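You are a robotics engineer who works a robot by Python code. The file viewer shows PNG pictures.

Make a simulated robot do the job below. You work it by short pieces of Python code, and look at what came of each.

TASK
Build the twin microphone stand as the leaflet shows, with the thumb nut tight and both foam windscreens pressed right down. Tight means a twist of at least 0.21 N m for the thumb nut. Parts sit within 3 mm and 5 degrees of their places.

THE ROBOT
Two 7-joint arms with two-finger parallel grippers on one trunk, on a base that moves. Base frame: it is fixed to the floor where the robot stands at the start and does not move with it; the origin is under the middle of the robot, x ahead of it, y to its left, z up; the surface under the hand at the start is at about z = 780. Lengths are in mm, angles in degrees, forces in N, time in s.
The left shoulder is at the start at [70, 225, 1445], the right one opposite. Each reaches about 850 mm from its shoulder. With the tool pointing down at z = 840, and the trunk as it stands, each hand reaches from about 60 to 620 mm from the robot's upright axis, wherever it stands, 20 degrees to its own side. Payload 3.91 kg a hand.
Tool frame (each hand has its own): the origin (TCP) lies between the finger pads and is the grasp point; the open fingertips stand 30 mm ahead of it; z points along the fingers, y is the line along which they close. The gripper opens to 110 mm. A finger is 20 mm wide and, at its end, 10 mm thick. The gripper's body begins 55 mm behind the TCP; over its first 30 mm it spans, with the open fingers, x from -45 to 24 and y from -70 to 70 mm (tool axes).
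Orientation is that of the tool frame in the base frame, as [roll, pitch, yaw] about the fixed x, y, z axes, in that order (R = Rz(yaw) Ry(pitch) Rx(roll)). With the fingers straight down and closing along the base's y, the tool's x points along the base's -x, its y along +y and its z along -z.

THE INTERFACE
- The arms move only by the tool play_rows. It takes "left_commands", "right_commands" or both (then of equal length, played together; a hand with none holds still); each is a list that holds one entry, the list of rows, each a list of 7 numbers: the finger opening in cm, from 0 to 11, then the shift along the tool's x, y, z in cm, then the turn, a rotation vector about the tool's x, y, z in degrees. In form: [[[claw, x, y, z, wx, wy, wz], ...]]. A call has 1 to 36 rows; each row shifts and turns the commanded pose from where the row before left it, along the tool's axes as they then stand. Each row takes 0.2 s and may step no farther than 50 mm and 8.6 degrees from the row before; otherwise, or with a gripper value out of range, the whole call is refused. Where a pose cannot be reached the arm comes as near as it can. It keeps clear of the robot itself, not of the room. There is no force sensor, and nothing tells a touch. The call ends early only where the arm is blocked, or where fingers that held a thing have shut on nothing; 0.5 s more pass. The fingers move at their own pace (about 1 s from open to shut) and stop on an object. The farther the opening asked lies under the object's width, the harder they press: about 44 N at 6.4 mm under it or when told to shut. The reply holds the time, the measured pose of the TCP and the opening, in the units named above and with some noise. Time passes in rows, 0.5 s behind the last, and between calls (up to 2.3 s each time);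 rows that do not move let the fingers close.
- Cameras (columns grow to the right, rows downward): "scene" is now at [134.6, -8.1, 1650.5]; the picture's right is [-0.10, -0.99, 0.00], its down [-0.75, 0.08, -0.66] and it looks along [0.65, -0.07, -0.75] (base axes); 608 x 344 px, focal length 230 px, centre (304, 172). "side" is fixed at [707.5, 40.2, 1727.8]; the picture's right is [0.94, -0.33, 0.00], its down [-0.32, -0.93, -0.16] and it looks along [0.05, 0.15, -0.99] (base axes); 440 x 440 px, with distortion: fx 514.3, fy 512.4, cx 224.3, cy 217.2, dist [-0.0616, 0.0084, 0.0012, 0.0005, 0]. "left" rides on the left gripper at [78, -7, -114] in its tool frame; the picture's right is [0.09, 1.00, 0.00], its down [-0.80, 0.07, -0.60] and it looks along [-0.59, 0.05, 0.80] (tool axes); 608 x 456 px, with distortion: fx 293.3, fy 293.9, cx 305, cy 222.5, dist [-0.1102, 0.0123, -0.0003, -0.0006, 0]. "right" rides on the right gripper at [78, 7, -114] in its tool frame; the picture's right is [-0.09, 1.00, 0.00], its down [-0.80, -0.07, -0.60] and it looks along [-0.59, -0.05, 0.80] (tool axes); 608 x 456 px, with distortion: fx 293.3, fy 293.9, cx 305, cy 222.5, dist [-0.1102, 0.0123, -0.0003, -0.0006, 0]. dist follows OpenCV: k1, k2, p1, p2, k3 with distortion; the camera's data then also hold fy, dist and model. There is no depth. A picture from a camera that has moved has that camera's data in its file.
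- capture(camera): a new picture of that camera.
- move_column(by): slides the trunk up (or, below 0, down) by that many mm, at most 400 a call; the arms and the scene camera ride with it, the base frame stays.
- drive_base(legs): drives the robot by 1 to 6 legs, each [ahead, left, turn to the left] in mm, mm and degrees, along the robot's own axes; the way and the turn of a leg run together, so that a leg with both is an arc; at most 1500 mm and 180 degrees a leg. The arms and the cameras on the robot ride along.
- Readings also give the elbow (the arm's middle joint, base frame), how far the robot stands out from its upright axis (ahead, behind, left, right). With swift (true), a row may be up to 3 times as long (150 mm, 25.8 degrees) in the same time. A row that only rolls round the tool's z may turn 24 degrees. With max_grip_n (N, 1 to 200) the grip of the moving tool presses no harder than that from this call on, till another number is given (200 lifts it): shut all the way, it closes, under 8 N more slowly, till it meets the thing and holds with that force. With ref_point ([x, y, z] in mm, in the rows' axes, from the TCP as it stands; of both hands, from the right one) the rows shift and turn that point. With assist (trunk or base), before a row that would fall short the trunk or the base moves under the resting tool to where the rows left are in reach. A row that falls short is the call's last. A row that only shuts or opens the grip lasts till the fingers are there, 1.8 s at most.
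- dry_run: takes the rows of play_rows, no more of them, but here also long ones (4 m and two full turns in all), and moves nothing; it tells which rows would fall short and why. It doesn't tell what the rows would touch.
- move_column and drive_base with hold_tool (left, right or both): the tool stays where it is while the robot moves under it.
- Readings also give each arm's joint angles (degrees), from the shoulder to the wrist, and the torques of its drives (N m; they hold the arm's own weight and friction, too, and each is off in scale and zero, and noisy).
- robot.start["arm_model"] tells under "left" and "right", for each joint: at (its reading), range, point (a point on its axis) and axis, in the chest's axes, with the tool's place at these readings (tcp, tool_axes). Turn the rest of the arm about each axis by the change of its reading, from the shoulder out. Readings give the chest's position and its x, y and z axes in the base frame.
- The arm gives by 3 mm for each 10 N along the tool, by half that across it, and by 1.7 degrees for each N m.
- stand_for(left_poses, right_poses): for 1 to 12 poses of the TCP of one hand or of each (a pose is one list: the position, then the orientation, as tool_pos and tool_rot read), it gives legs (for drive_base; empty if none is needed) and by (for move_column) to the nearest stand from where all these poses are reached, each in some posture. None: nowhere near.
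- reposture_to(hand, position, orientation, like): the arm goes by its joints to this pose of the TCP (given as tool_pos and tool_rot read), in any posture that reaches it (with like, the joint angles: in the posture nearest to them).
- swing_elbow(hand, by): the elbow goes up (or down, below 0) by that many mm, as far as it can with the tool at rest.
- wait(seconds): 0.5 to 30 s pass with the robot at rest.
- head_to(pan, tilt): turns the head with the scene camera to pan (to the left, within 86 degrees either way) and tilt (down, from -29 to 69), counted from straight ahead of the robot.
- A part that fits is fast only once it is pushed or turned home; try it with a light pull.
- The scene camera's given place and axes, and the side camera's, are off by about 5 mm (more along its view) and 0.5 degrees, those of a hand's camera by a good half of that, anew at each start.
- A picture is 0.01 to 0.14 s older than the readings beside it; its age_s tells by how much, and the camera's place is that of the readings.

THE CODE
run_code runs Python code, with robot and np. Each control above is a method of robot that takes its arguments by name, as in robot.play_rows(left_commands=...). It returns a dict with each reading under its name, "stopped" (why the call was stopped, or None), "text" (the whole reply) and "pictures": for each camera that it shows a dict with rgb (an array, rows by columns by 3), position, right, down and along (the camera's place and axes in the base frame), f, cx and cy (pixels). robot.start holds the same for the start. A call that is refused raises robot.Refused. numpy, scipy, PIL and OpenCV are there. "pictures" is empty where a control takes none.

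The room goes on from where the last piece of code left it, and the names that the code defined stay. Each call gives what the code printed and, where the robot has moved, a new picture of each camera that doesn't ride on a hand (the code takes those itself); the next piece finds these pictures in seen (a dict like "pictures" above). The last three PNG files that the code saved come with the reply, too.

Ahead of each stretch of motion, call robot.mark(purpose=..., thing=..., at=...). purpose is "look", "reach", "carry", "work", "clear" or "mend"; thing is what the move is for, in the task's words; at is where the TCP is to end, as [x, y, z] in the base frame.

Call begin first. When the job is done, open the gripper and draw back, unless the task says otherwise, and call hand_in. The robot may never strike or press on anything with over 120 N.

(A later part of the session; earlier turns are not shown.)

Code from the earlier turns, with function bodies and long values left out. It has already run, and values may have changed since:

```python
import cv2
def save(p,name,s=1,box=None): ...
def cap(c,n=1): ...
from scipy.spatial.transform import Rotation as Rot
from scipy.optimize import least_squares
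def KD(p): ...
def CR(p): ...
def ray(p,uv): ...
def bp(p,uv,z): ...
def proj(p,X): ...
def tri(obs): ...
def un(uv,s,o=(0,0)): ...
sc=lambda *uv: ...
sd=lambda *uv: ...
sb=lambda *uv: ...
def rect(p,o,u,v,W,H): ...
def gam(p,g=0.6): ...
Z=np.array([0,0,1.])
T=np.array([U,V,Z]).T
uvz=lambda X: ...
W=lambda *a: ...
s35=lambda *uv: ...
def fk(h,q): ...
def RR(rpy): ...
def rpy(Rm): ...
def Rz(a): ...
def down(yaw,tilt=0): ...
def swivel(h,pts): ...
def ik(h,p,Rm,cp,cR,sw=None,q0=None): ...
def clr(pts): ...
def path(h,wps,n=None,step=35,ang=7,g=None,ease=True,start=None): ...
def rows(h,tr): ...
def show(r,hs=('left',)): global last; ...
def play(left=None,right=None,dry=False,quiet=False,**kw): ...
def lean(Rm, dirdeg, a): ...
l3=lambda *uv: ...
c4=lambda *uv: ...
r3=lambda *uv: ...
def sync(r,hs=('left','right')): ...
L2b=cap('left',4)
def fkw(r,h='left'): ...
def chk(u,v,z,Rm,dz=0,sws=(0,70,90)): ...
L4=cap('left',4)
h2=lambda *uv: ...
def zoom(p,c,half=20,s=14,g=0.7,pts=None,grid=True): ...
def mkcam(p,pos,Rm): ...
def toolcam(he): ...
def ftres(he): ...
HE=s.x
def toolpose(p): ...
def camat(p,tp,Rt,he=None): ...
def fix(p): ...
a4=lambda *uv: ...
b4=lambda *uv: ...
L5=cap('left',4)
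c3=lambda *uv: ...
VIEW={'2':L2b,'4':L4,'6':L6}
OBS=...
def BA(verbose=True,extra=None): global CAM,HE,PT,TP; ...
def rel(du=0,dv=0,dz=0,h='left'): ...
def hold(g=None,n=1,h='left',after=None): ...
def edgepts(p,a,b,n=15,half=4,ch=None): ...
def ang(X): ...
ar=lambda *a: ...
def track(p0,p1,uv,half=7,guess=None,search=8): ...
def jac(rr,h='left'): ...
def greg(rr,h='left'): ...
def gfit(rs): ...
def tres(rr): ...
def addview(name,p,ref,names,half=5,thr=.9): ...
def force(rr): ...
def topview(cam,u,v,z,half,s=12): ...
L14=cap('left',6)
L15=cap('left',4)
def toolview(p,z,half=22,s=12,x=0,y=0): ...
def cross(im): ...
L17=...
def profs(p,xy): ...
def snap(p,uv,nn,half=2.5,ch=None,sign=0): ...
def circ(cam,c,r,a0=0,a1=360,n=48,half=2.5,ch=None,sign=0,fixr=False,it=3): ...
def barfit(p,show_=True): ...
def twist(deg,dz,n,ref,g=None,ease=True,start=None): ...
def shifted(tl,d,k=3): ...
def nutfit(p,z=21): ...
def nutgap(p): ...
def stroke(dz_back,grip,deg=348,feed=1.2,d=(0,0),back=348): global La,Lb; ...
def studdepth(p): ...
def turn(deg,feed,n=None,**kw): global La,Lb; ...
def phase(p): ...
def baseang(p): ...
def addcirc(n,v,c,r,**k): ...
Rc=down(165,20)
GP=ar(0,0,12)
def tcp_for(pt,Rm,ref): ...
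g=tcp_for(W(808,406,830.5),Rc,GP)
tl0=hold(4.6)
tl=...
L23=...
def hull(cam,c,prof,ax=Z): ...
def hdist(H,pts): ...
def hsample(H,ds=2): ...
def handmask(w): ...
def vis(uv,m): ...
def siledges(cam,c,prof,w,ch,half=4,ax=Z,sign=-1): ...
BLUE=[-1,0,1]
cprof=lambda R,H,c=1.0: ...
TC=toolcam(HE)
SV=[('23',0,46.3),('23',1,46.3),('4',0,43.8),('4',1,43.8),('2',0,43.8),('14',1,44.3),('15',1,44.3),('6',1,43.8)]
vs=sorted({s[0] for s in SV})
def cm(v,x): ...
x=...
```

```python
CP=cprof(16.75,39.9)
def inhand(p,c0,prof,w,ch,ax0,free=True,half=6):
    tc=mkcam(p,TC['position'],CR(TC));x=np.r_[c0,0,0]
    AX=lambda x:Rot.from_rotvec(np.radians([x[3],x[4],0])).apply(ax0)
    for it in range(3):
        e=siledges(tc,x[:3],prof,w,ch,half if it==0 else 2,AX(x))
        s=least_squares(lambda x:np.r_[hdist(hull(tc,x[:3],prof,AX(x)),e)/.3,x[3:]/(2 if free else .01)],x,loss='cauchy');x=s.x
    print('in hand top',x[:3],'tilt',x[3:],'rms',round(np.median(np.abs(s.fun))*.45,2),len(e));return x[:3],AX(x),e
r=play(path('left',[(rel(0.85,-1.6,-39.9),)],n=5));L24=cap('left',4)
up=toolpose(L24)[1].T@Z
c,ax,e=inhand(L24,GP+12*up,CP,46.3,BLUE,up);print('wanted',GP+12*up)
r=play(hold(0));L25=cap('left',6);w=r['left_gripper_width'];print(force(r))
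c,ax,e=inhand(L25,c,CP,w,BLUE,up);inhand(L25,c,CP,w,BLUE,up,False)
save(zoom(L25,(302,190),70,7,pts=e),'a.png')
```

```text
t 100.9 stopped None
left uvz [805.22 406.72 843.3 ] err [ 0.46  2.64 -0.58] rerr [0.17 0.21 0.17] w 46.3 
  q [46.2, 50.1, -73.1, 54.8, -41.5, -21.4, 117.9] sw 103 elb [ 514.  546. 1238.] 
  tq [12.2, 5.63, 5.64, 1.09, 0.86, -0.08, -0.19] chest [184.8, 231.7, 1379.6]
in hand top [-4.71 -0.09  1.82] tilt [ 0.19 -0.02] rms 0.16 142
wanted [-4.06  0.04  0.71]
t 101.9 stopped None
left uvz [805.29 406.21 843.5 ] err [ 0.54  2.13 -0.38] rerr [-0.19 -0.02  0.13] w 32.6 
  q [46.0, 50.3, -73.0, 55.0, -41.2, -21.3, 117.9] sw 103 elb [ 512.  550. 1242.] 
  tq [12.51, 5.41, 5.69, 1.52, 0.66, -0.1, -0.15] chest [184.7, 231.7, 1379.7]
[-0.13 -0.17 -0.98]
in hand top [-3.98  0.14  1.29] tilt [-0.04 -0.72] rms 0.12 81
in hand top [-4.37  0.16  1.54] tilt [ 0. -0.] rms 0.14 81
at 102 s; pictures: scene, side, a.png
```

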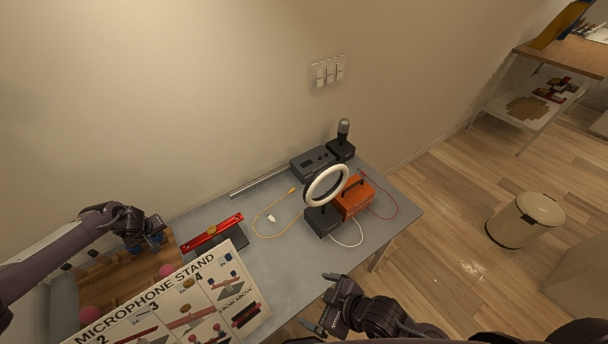

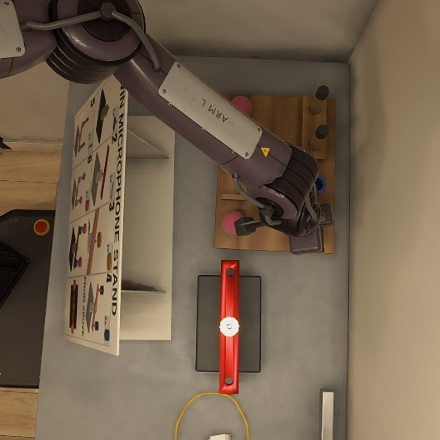

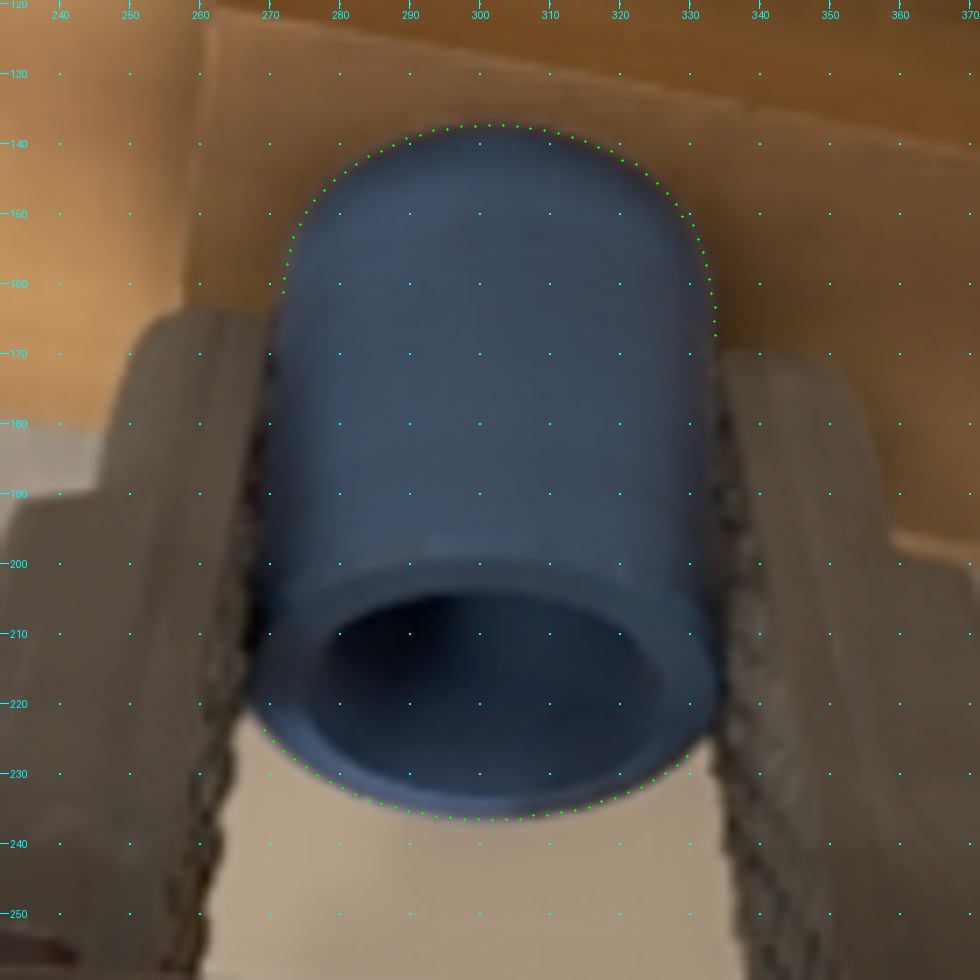

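```python
TOP=ar(-4.45,0.1,1.6);UP=up.copy();BOT=TOP-39.9*UP
Rp=down(110,20);HOLE=[W(660,149.9,889.5),W(661.2,319.9,889.5)]
g=tcp_for(HOLE[0],Rp,BOT)+W(-1,0.5,0.5)
tl=path('left',[(rel(0,0,35),),(W(790,360,940),down(152,20)),(W(715,215,980),down(118,20)),(g+48*Z,Rp),(g+28*Z,)],step=33,ang=7)
print(len(tl))
if 'every' in play(tl,dry=True):
    robot.mark(purpose='carry',thing='first microphone clip',at=g.tolist())
    r=play(tl);L26=cap('left',6);print(uvz(toolpose(L26)[0]));save(L26,'a.png',2)
    c,ax,e=inhand(L26,TOP,CP,w,BLUE,UP,False,3)
    R7=cap('right',6);save(np.hstack([zoom(L26,(302,150),70,5,pts=e),zoom(R7,(280,235),35,10,g=1)]),'b.png')
```

```text
14
every row is in reach
t 105.2 stopped None
left uvz [658.38 154.54 956.9 ] err [ 2.44  0.35 -0.98] rerr [-0.03  0.34  0.2 ] w 32.6 
  q [57.7, 43.8, -76.8, 87.8, -57.4, -27.3, 100.6] sw 87 elb [ 538.  500. 1261.] 
  tq [13.24, 2.47, 7.97, 3.49, 0.95, -0.12, -0.15] chest [183.7, 230.0, 1379.8]
[659.13 155.13 958.73]
in hand top [-4.41  0.06  1.51] tilt [-0. -0.] rms 0.12 81
at 105 s; pictures: scene, side, a.png, b.png
```

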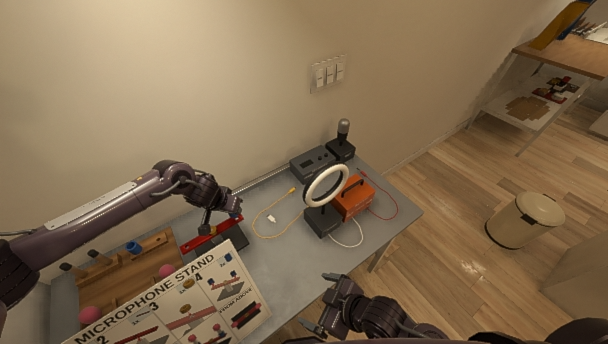

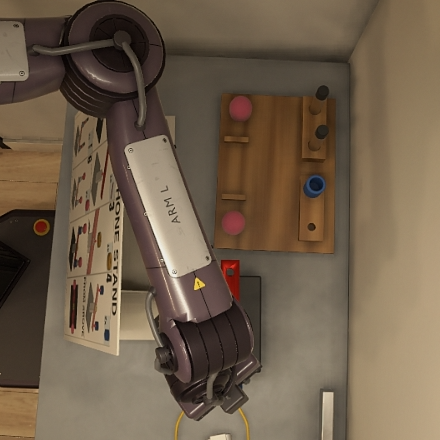

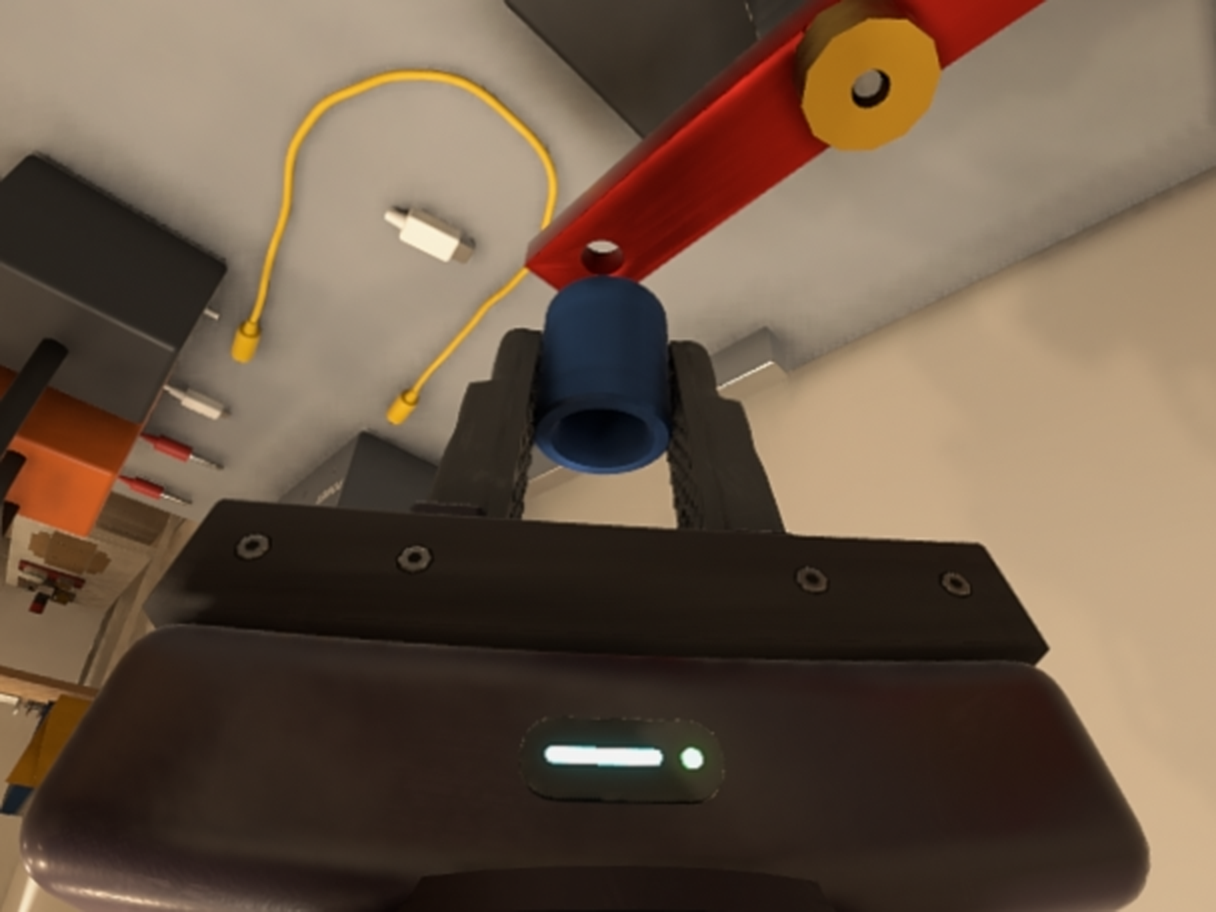

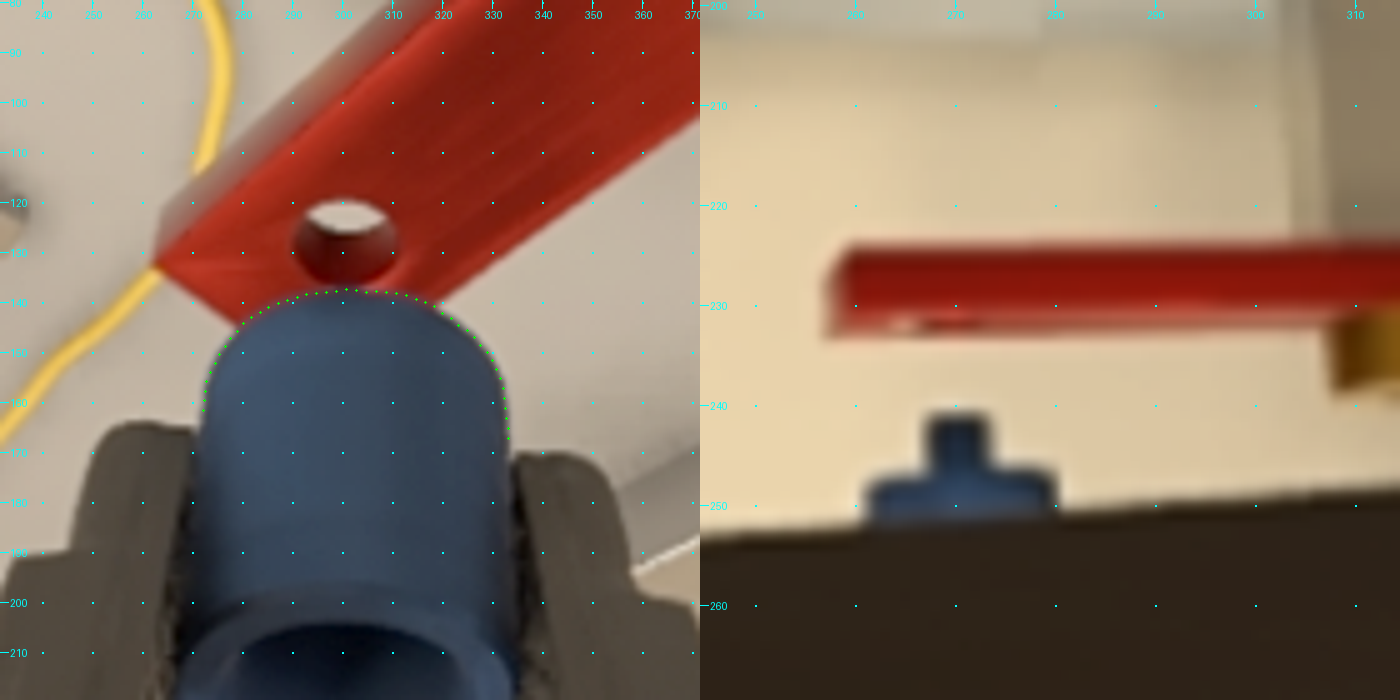

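```python
RED=np.array([1,-1.2,0]);BARM=W(660.6,234.9,889.5);BARA=0.5
def standfit(p,w,occ=(),nutoff=(0,0),verbose=True,usenut=True):
    A=fix(p);m=handmask(w).astype(np.uint8)
    for H in occ: 
        mm=np.zeros_like(m);cv2.fillConvexPoly(mm,H.round().astype(np.int32),1);m|=cv2.dilate(mm,np.ones((5,5),np.uint8))
    def frame(x): return BARM+x[:3],Rz(-(BARA+x[3]))@T
    x=np.zeros(4);o,F=frame(x)
    mn=np.zeros_like(m);cv2.fillConvexPoly(mn,hull(A,o,[(17.5,0),(17.5,15)]).round().astype(np.int32),1)
    cl=F.T@(A['position']-o);G=[]
    for sgn in(-1,1):
        vv=np.arange(-102,103,2.);G.append((np.c_[0*vv+15*sgn,vv,0*vv-(12 if cl[0]*sgn>15 else 0)],np.tile([sgn,0,0],(len(vv),1)),np.tile([0,1,0],(len(vv),1)),RED,-1,m|mn,.4 if cl[0]*sgn>15 else 1))
        uu=np.arange(-13,14,1.5)
        if cl[1]*sgn<105:G.append((np.c_[uu,0*uu+105*sgn,0*uu],np.tile([0,sgn,0],(len(uu),1)),np.tile([1,0,0],(len(uu),1)),RED,-1,m|mn,1))
        t=np.radians(np.arange(0,360,10));d=np.c_[np.cos(t),np.sin(t),0*t];tg=np.c_[-d[:,1],d[:,0],0*t]
        G.append((ar(0,85*sgn,0)+6.4*d,d,tg,RED,1,m|mn,1))
    if usenut:G.append((ar(*nutoff,14)+4.15*d,d,tg,[1,0,-1.3],1,m,1))
    G=[g for g in G if g[6]==1]
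    for it in range(3):
        o,F=frame(x);Xs=[];Es=[];Ns=[];gi=[]
        for j,(X,n,tg,ch,sg,mk,wt) in enumerate(G):
            uv=proj(A,o+X@F.T);ok=vis(uv,mk>0)
            if ok.sum()<3: continue
            X,n,tg,uv=X[ok],n[ok],tg[ok],uv[ok];tt=proj(A,o+(X+.1*tg)@F.T)-uv;nn=np.c_[tt[:,1],-tt[:,0]];nn/=np.linalg.norm(nn,axis=1)[:,None]
            nn*=np.sign(((proj(A,o+(X+.1*n)@F.T)-uv)*nn).sum(1))[:,None]
            e,g=snap(A,uv,nn,5 if it==0 else 2,ch,sg);Xs.append(X);Es.append(e);Ns.append(nn);gi+=[j]*len(e)
        X,E,N,gi=np.vstack(Xs),np.vstack(Es),np.vstack(Ns),np.array(gi)
        def f(y):
            o,F=frame(y);return np.r_[(((proj(A,o+X@F.T)-E)*N).sum(1)+y[4:][gi])/.4,y[3]/.5,y[4:]/.2]
        s=least_squares(f,np.r_[x,np.zeros(len(G))],loss='cauchy');x=s.x[:4]
    o,F=frame(x);sd_=np.sqrt(np.diag(T.T@np.linalg.inv(s.jac.T@s.jac)[:3,:3]@T))
    if verbose:print('stand',uvz(o),'ang',round(BARA+x[3],2),'sd',sd_,'med',round(np.median(np.abs(s.fun))*.4,2),'bias',s.x[4:],len(E))
    return o,F,E
def heldhull(top,prof,up): return hull(TC,top,prof,up)
def offs(p,w,k,occ,pt,**kw):
    o,F,E=standfit(p,w,occ,**kw);tp,Rt=toolpose(p);d=uvz(tp+Rt@pt-(o+F@ar(0,85*(2*k-1),0)));print('part - hole',d,'axis tilt',np.degrees(uvz(Rt@UP)[:2]));return d,E
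TOP=ar(-4.42,0.1,1.53);BOT=TOP-39.9*UP
d,E=offs(L26,w,0,[heldhull(TOP,CP,UP)],BOT)
offs(L26,w,0,[heldhull(TOP,CP,UP)],BOT,usenut=False)
save(zoom(L26,(370,110),120,4,pts=E,grid=False),'a.png')
def midcol(p,row,c0,c1):
    a=edgepts(p,(c0,row-.5),(c0,row+.5),3,2.5)[:,0].mean();b=edgepts(p,(c1,row-.5),(c1,row+.5),3,2.5)[:,0].mean();return (a+b)/2,b-a
print('peg',midcol(R7,243.5,267,273.5),'nut',midcol(R7,235,307.3,322.5),'bar end',edgepts(R7,(257,229.5),(257,231.5),3,2.5).mean(0))
o,F,E=standfit(L26,w,[heldhull(TOP,CP,UP)],verbose=False)
print(proj(R7,[o+F@ar(0,-85,22),o+F@ar(0,0,7),o+F@ar(15,-105,-4)]))
```

```text
stand [661.12 234.79 890.49] ang 0.49 sd [0.1  0.05 0.16] med 0.08 bias [ 0.04 -0.02  0.    0.    0.   -0.12] 116
part - hole [ 1.52  1.6  28.4 ] axis tilt [0.41 0.3 ]
stand [661.21 234.76 890.44] ang 0.51 sd [0.67 0.73 1.18] med 0.05 bias [ 0.04 -0.01 -0.06  0.    0.  ] 80
part - hole [ 1.46  1.64 28.45] axis tilt [0.41 0.3 ]
peg (np.float64(270.2645874786934), np.float64(6.637470115325186)) nut (np.float64(315.02805966965485), np.float64(15.624023813854137)) bar end [257.09 230.5 ]
[[270.57 247.21]
 [315.92 238.1 ]
 [257.33 234.05]]
at 105 s; pictures: a.png
```

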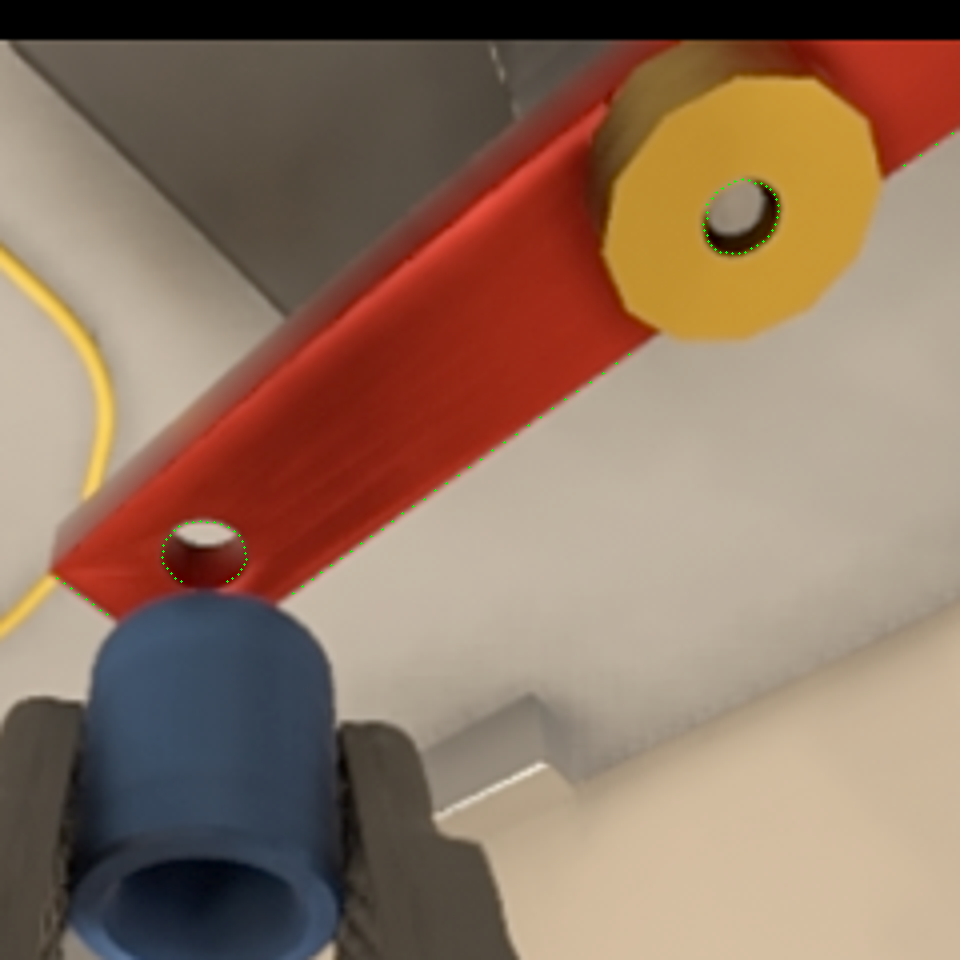

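```python
PEG=TOP-51.5*UP
r=play(path('left',[(rel(-1.4,-1.45,-15.5),)],n=3));L27=cap('left',5)
d,E=offs(L27,w,0,[heldhull(TOP,CP,UP)],PEG);print(force(r))
R7=cap('right',6);save(np.hstack([zoom(L27,(302,150),70,5,pts=E),zoom(R7,(280,235),35,10,g=1)]),'b.png');print('peg',midcol(R7,235.5,267,273.5),midcol(R7,240,260,279))
```

```text
t 106.3 stopped None
left uvz [655.92 152.5  943.  ] err [ 1.38 -0.24  0.62] rerr [-0.1   0.28  0.3 ] w 32.6 
  q [56.4, 43.0, -77.4, 86.4, -55.2, -27.7, 99.2] sw 87 elb [ 536.  499. 1254.] 
  tq [13.57, 2.59, 7.95, 3.4, 0.72, -0.04, -0.15] chest [183.6, 230.2, 1379.8]
stand [661.31 233.33 889.45] ang 0.5 sd [0.22 0.05 0.31] med 0.06 bias [ 0.01  0.    0.05  0.    0.   -0.04] 83
part - hole [-1.65  0.62  1.52] axis tilt [0.31 0.39]
[-0.23  0.63  0.46]
peg (np.float64(269.98016507687316), np.float64(6.327269557711645)) (np.float64(270.1693349648259), np.float64(19.017743789781548))
at 106 s; pictures: scene, side, b.png
```

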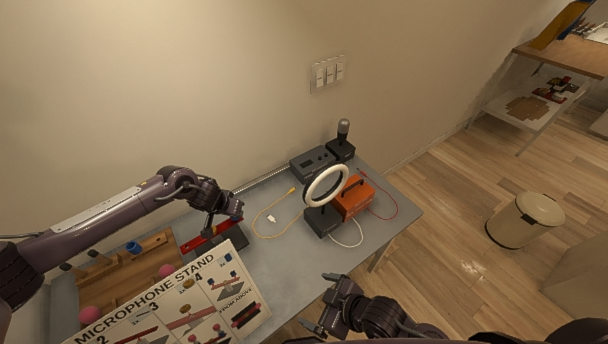

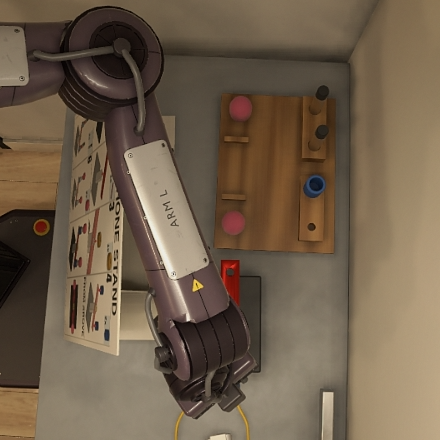

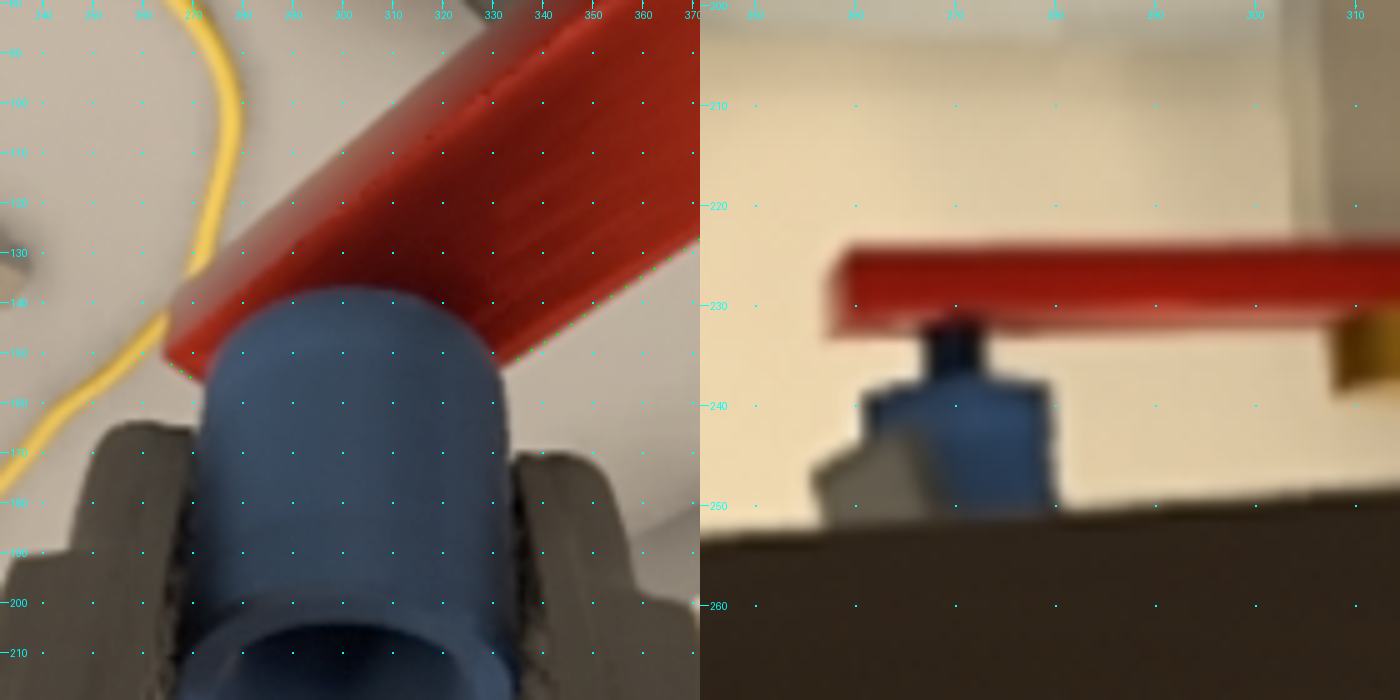

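```python
r=play(path('left',[(rel(1.3,-.2,-.8),),(rel(1.3,-.2,-7),)],n=4,step=3));L28=cap('left',5)
d,E=offs(L28,w,0,[heldhull(TOP,CP,UP)],PEG);print(force(r));inhand(L28,TOP,CP,w,BLUE,UP,False,3)
R7=cap('right',6);save(np.hstack([zoom(L28,(370,110),175,2,pts=E,grid=False),zoom(R7,(280,235),35,10,g=1)]),'b.png')
```

```text
t 108.0 stopped None
left uvz [657.77 153.26 934.9 ] err [ 1.93  0.73 -0.48] rerr [-0.24  0.29  0.36] w 32.6 
  q [55.8, 42.8, -77.7, 85.4, -53.6, -27.5, 98.0] sw 88 elb [ 533.  503. 1253.] 
  tq [12.36, 3.47, 6.78, 2.96, 0.31, -0.36, -0.2] chest [183.4, 229.8, 1379.8]
stand [662.48 234.22 888.22] ang 0.35 sd [1.49 0.07 2.07] med 0.07 bias [-0.    0.    0.05  0.    0.    0.03] 79
part - hole [-0.85  0.72 -4.73] axis tilt [0.29 0.66]
[ 0.21  2.3  -1.42]
in hand top [-3.9   0.05  0.85] tilt [ 0. -0.] rms 0.13 81
at 108 s; pictures: scene, side, b.png
```

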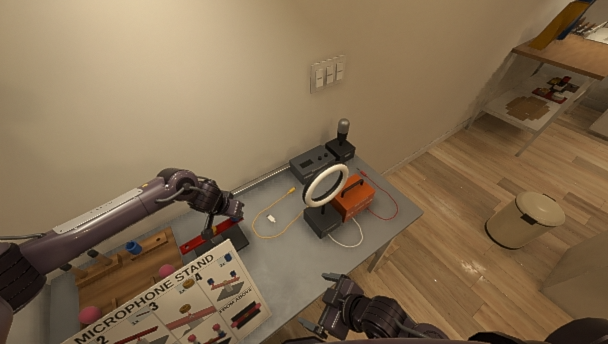

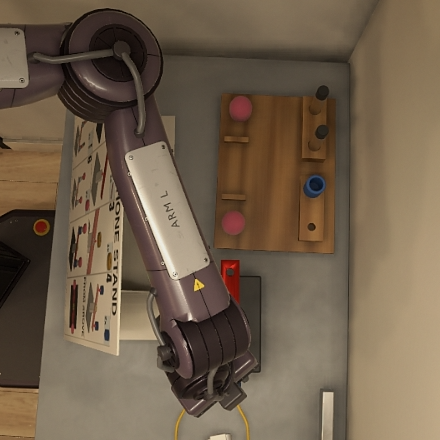

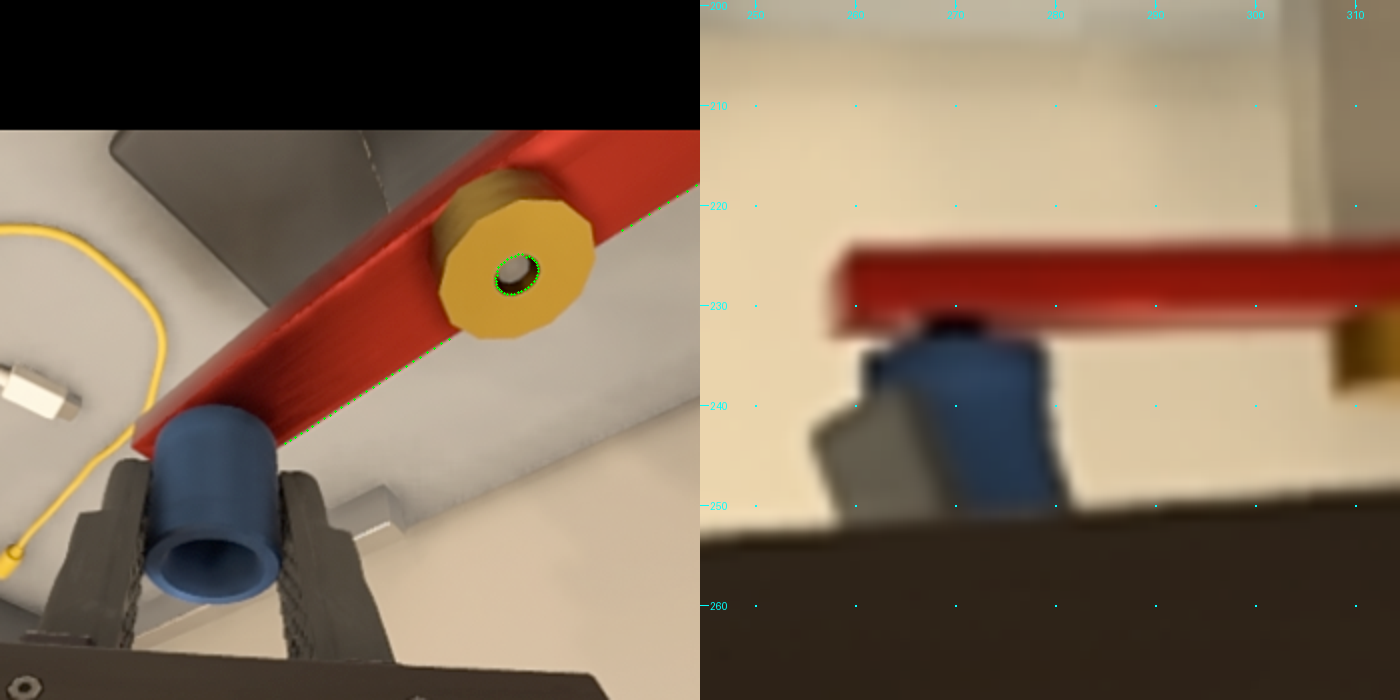

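```python
robot.mark(purpose='work',thing='first microphone clip',at=rel(0,0,-6).tolist())
def report(k,prof,pt,ch=BLUE,rc=(280,230)):
    global Lc
    Lc=cap('left',4);print('force',force(last),'tcp',uvz(toolpose(Lc)[0]));w=last['left_gripper_width']
    try: d,E=offs(Lc,w,k,[heldhull(TOP,prof,UP)],pt)
    except Exception as ex: print(ex);E=None
    inhand(Lc,TOP,prof,w,ch,UP,False,4)
    R7=cap('right',4);save(np.hstack([zoom(Lc,(304,140),117,3,pts=E,grid=False)[:700],zoom(R7,rc,35,10,g=1)]),'b.png')
r=play(path('left',[(rel(.3,-.8,-11),)],n=4));report(0,CP,BOT)
```

```text
t 109.0 stopped None
left uvz [658.47 152.77 931.3 ] err [2.34 1.03 6.92] rerr [-0.14  0.01  0.17] w 32.6 
  q [55.5, 42.0, -77.9, 83.9, -53.0, -27.6, 97.2] sw 88 elb [ 532.  497. 1251.] 
  tq [8.37, 2.12, 2.72, 0.14, -0.12, 0.08, -0.15] chest [181.7, 231.8, 1380.4]
force [  1.57  -1.09 -15.24] tcp [658.99 154.02 931.39]
stand [663.68 234.48 888.86] ang 0.48 sd [1.67 0.06 2.21] med 0.07 bias [ 0.   -0.    0.03  0.    0.    0.08] 82
part - hole [-0.97  0.79  2.71] axis tilt [0.09 0.32]
in hand top [-4.19  0.19  1.2 ] tilt [-0. -0.] rms 0.2 80
at 109 s; pictures: scene, side, b.png
```

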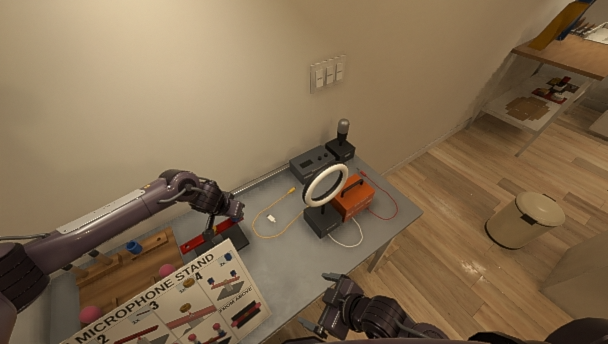

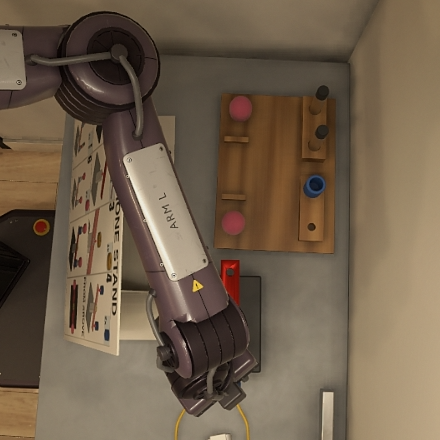

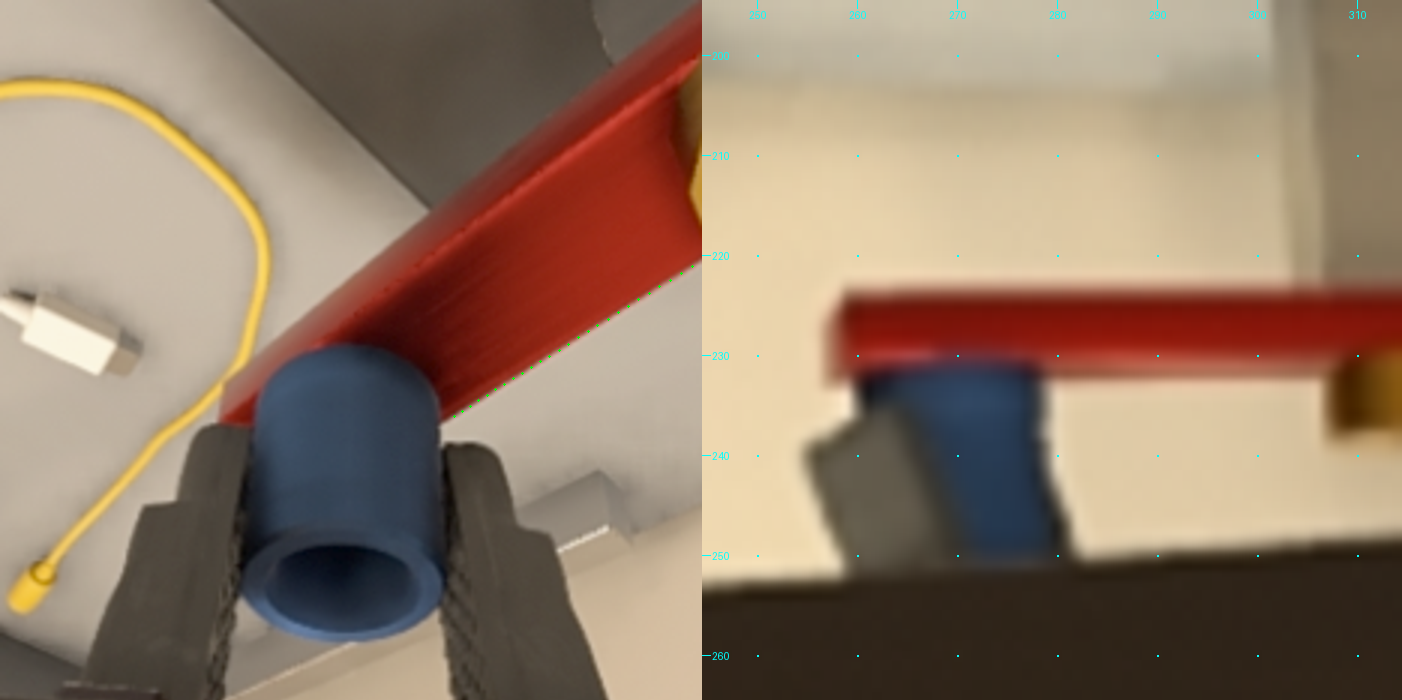

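```python
Lprev=Lc
r=play(path('left',[(rel(.1,0,-5),)],n=3));report(0,CP,BOT)
```

```text
t 109.8 stopped None
left uvz [658.41 152.64 931.2 ] err [ 2.18  0.9  11.82] rerr [ 0.12 -0.14  0.37] w 32.6 
  q [55.5, 41.7, -77.8, 83.6, -53.1, -27.6, 97.1] sw 87 elb [ 533.  495. 1248.] 
  tq [5.53, 1.35, 0.79, -0.48, 0.29, 0.24, -0.1] chest [180.5, 233.0, 1380.6]
force [  3.89  -5.5  -24.63] tcp [658.98 153.83 931.27]
stand [663.58 234.42 888.97] ang 0.47 sd [1.61 0.06 2.13] med 0.06 bias [-0.   -0.    0.04  0.    0.    0.06] 82
part - hole [-0.83  0.72  2.47] axis tilt [0.   0.22]
in hand top [-4.2   0.17  1.19] tilt [-0. -0.] rms 0.26 79
at 110 s; pictures: scene, side, b.png
```

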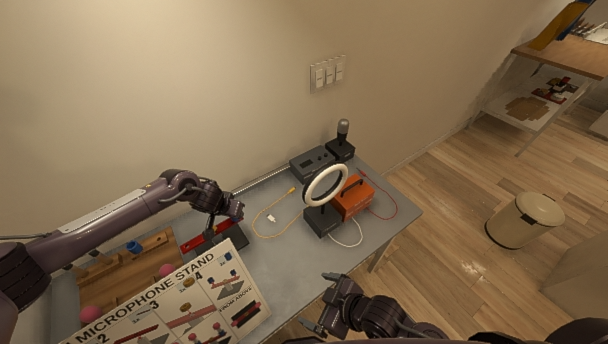

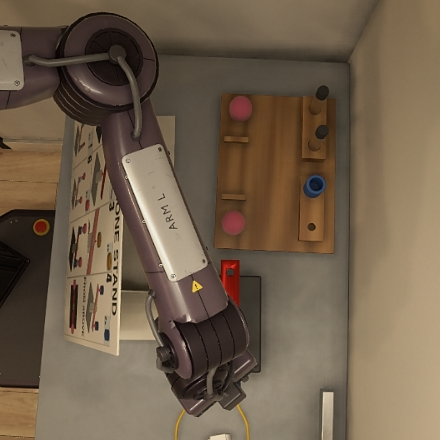

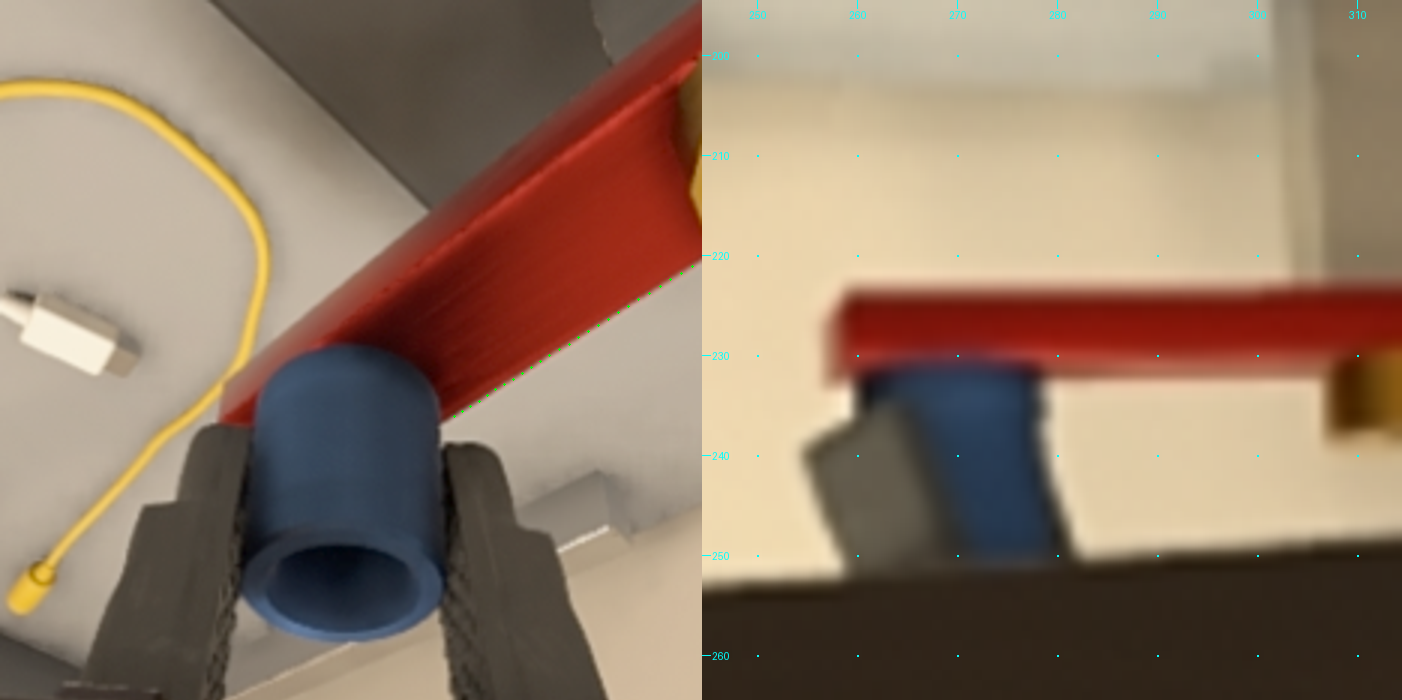

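```python
r=play(path('left',[(rel(-.2,.3,15),)],n=4));report(0,CP,BOT)
```

```text
t 111.1 stopped None
left uvz [658.05 151.87 932.8 ] err [ 2.01 -0.16 -1.58] rerr [-0.16  0.35  0.36] w 32.6 
  q [55.4, 42.6, -77.3, 85.0, -53.7, -27.6, 97.6] sw 87 elb [ 533.  498. 1249.] 
  tq [13.65, 3.48, 7.66, 3.06, 0.49, -0.4, -0.14] chest [184.0, 230.7, 1380.2]
force [0.43 2.4  0.92] tcp [658.08 152.58 933.14]
stand [662.11 232.96 889.14] ang 0.31 sd [1.58 0.06 2.16] med 0.07 bias [ 0.   -0.    0.08  0.    0.    0.05] 81
part - hole [-0.75  0.72  4.18] axis tilt [0.36 0.54]
in hand top [-4.04  0.15  1.01] tilt [-0. -0.] rms 0.17 78
at 111 s; pictures: scene, side, b.png
```

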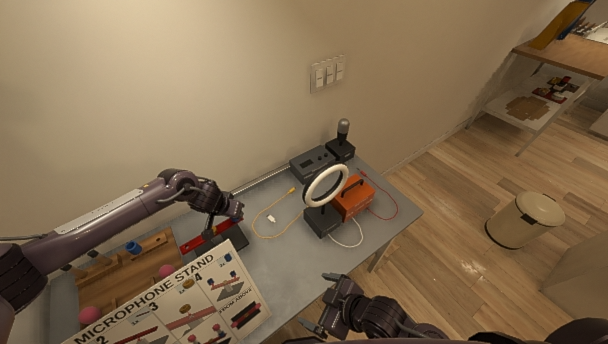

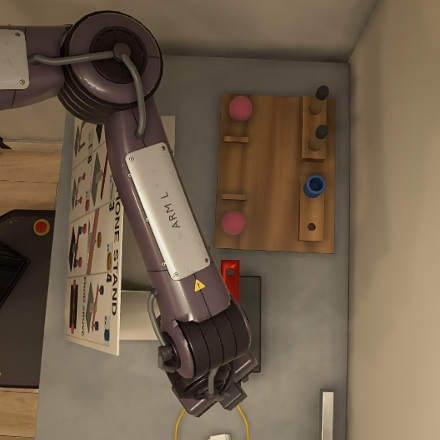

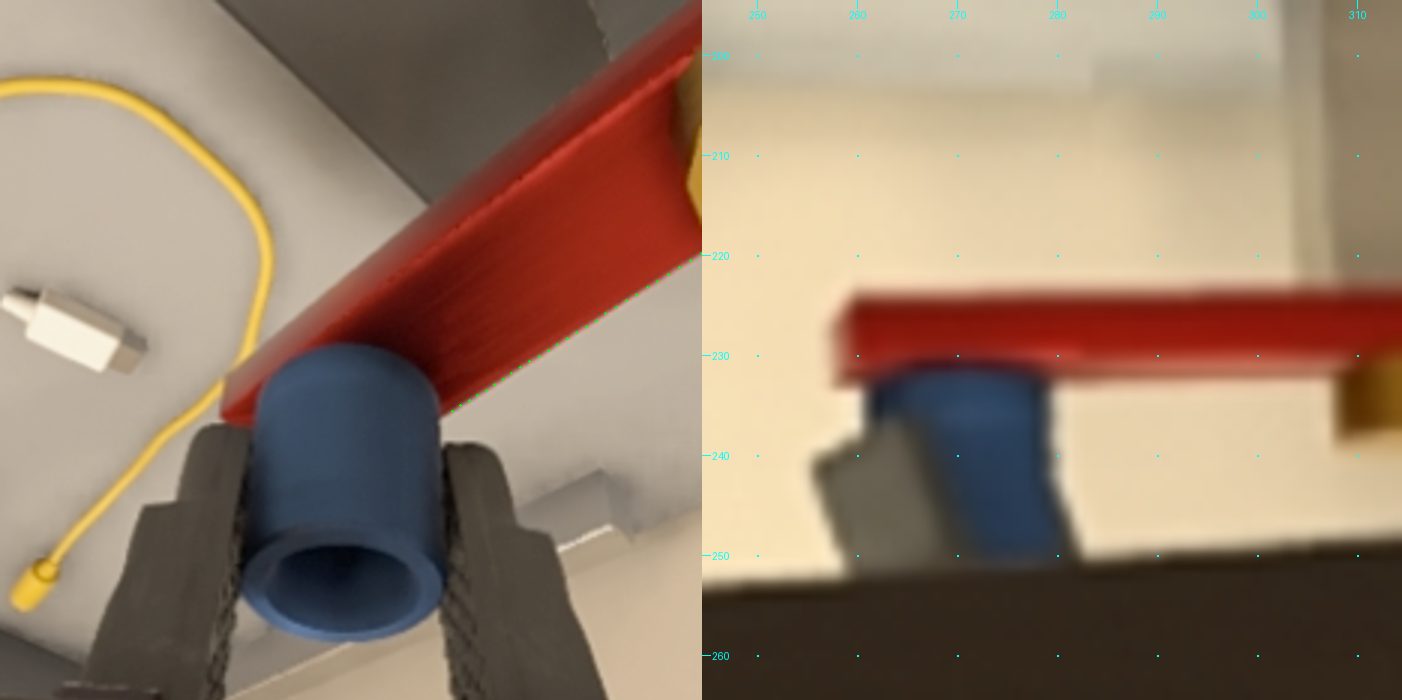

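```python
r=play(path('left',[(rel(0,-.2,3),)],n=2));report(0,CP,BOT)
```

```text
t 112.4 stopped None
left uvz [657.32 151.83 936.9 ] err [ 1.29 -0.01 -0.48] rerr [-0.04  0.21  0.33] w 32.6 
  q [55.7, 42.5, -77.1, 85.3, -54.4, -27.8, 98.1] sw 87 elb [ 532.  498. 1251.] 
  tq [13.74, 1.81, 7.92, 3.27, 0.73, -0.13, -0.12] chest [184.2, 231.2, 1380.3]
force [0.1  0.33 0.03] tcp [657.76 153.11 936.71]
stand [661.09 233.62 889.88] ang 0.35 sd [0.22 0.05 0.3 ] med 0.05 bias [ 0.02  0.   -0.06  0.    0.   -0.08] 82
part - hole [-0.01  0.71  6.99] axis tilt [0.42 0.36]
in hand top [-3.86  0.11  0.82] tilt [ 0. -0.] rms 0.15 81
at 112 s; pictures: scene, side, b.png
```

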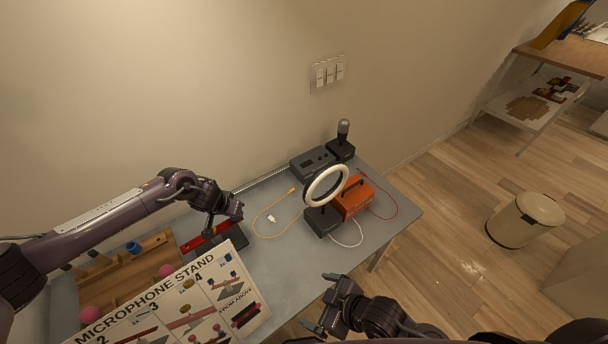

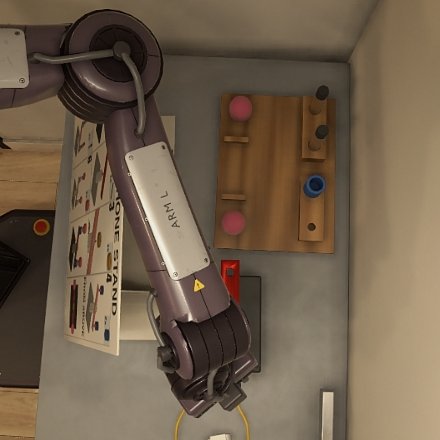

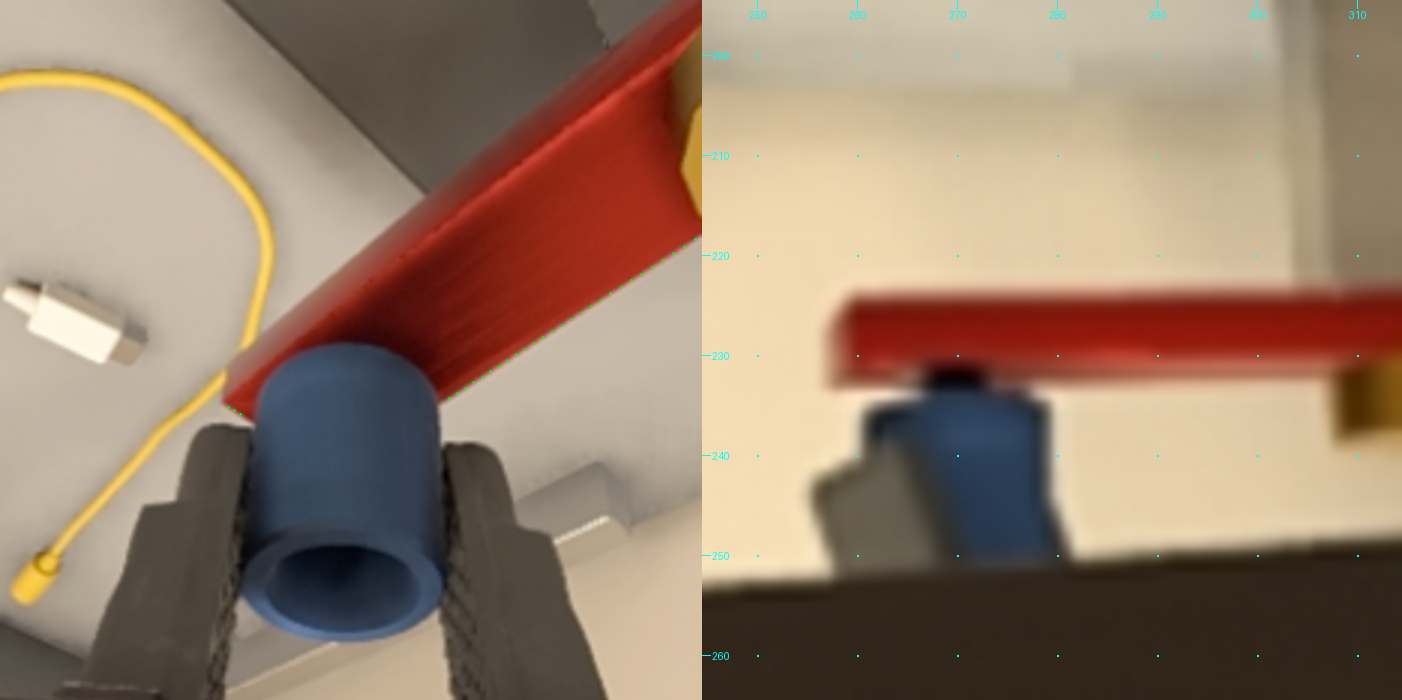

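```python
r=play(path('left',[(rel(0,0,10),)],n=3))
d,E=offs(cap('left',4),w,0,[heldhull(TOP,CP,UP)],BOT)
cor=ar(0,.6,0)-ar(d[0],d[1],0);print(cor)
r=play(path('left',[(rel(cor[0],cor[1],-3),),(rel(cor[0],cor[1],-(d[2]-2.6)),)],n=5,step=3));report(0,CP,BOT)
```

```text
t 113.3 stopped None
left uvz [657.75 152.4  946.8 ] err [ 1.72  0.57 -0.58] rerr [-0.12  0.14  0.33] w 32.6 
  q [56.3, 42.9, -76.4, 86.6, -56.1, -28.0, 99.4] sw 87 elb [ 533.  500. 1257.] 
  tq [13.44, 2.3, 7.9, 3.31, 0.76, -0.04, -0.15] chest [184.2, 231.1, 1380.3]
stand [661.71 232.67 889.97] ang 0.48 sd [0.18 0.06 0.27] med 0.06 bias [0.07 0.06 0.05 0.   0.   0.01] 94
part - hole [-1.12 -0.27 17.18] axis tilt [0.31 0.38]
[1.12 0.87 0.  ]
t 114.9 stopped None
left uvz [657.29 151.92 931.7 ] err [ 0.13 -0.78 -1.1 ] rerr [-0.09  0.42  0.26] w 32.6 
  q [56.4, 42.5, -78.8, 84.9, -53.3, -27.0, 98.2] sw 88 elb [ 534.  499. 1256.] 
  tq [13.37, 3.04, 7.93, 2.63, 0.79, -0.27, -0.17] chest [183.7, 229.7, 1380.1]
force [ 1.29  0.54 -1.02] tcp [657.94 152.9  933.01]
stand [662.19 233.34 889.41] ang 0.43 sd [1.54 0.06 2.09] med 0.06 bias [0.   0.   0.04 0.   0.   0.06] 81
part - hole [-0.81  0.71  3.77] axis tilt [0.37 0.46]
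in hand top [-4.02  0.17  0.99] tilt [-0. -0.] rms 0.19 79
at 115 s; pictures: scene, side, b.png
```

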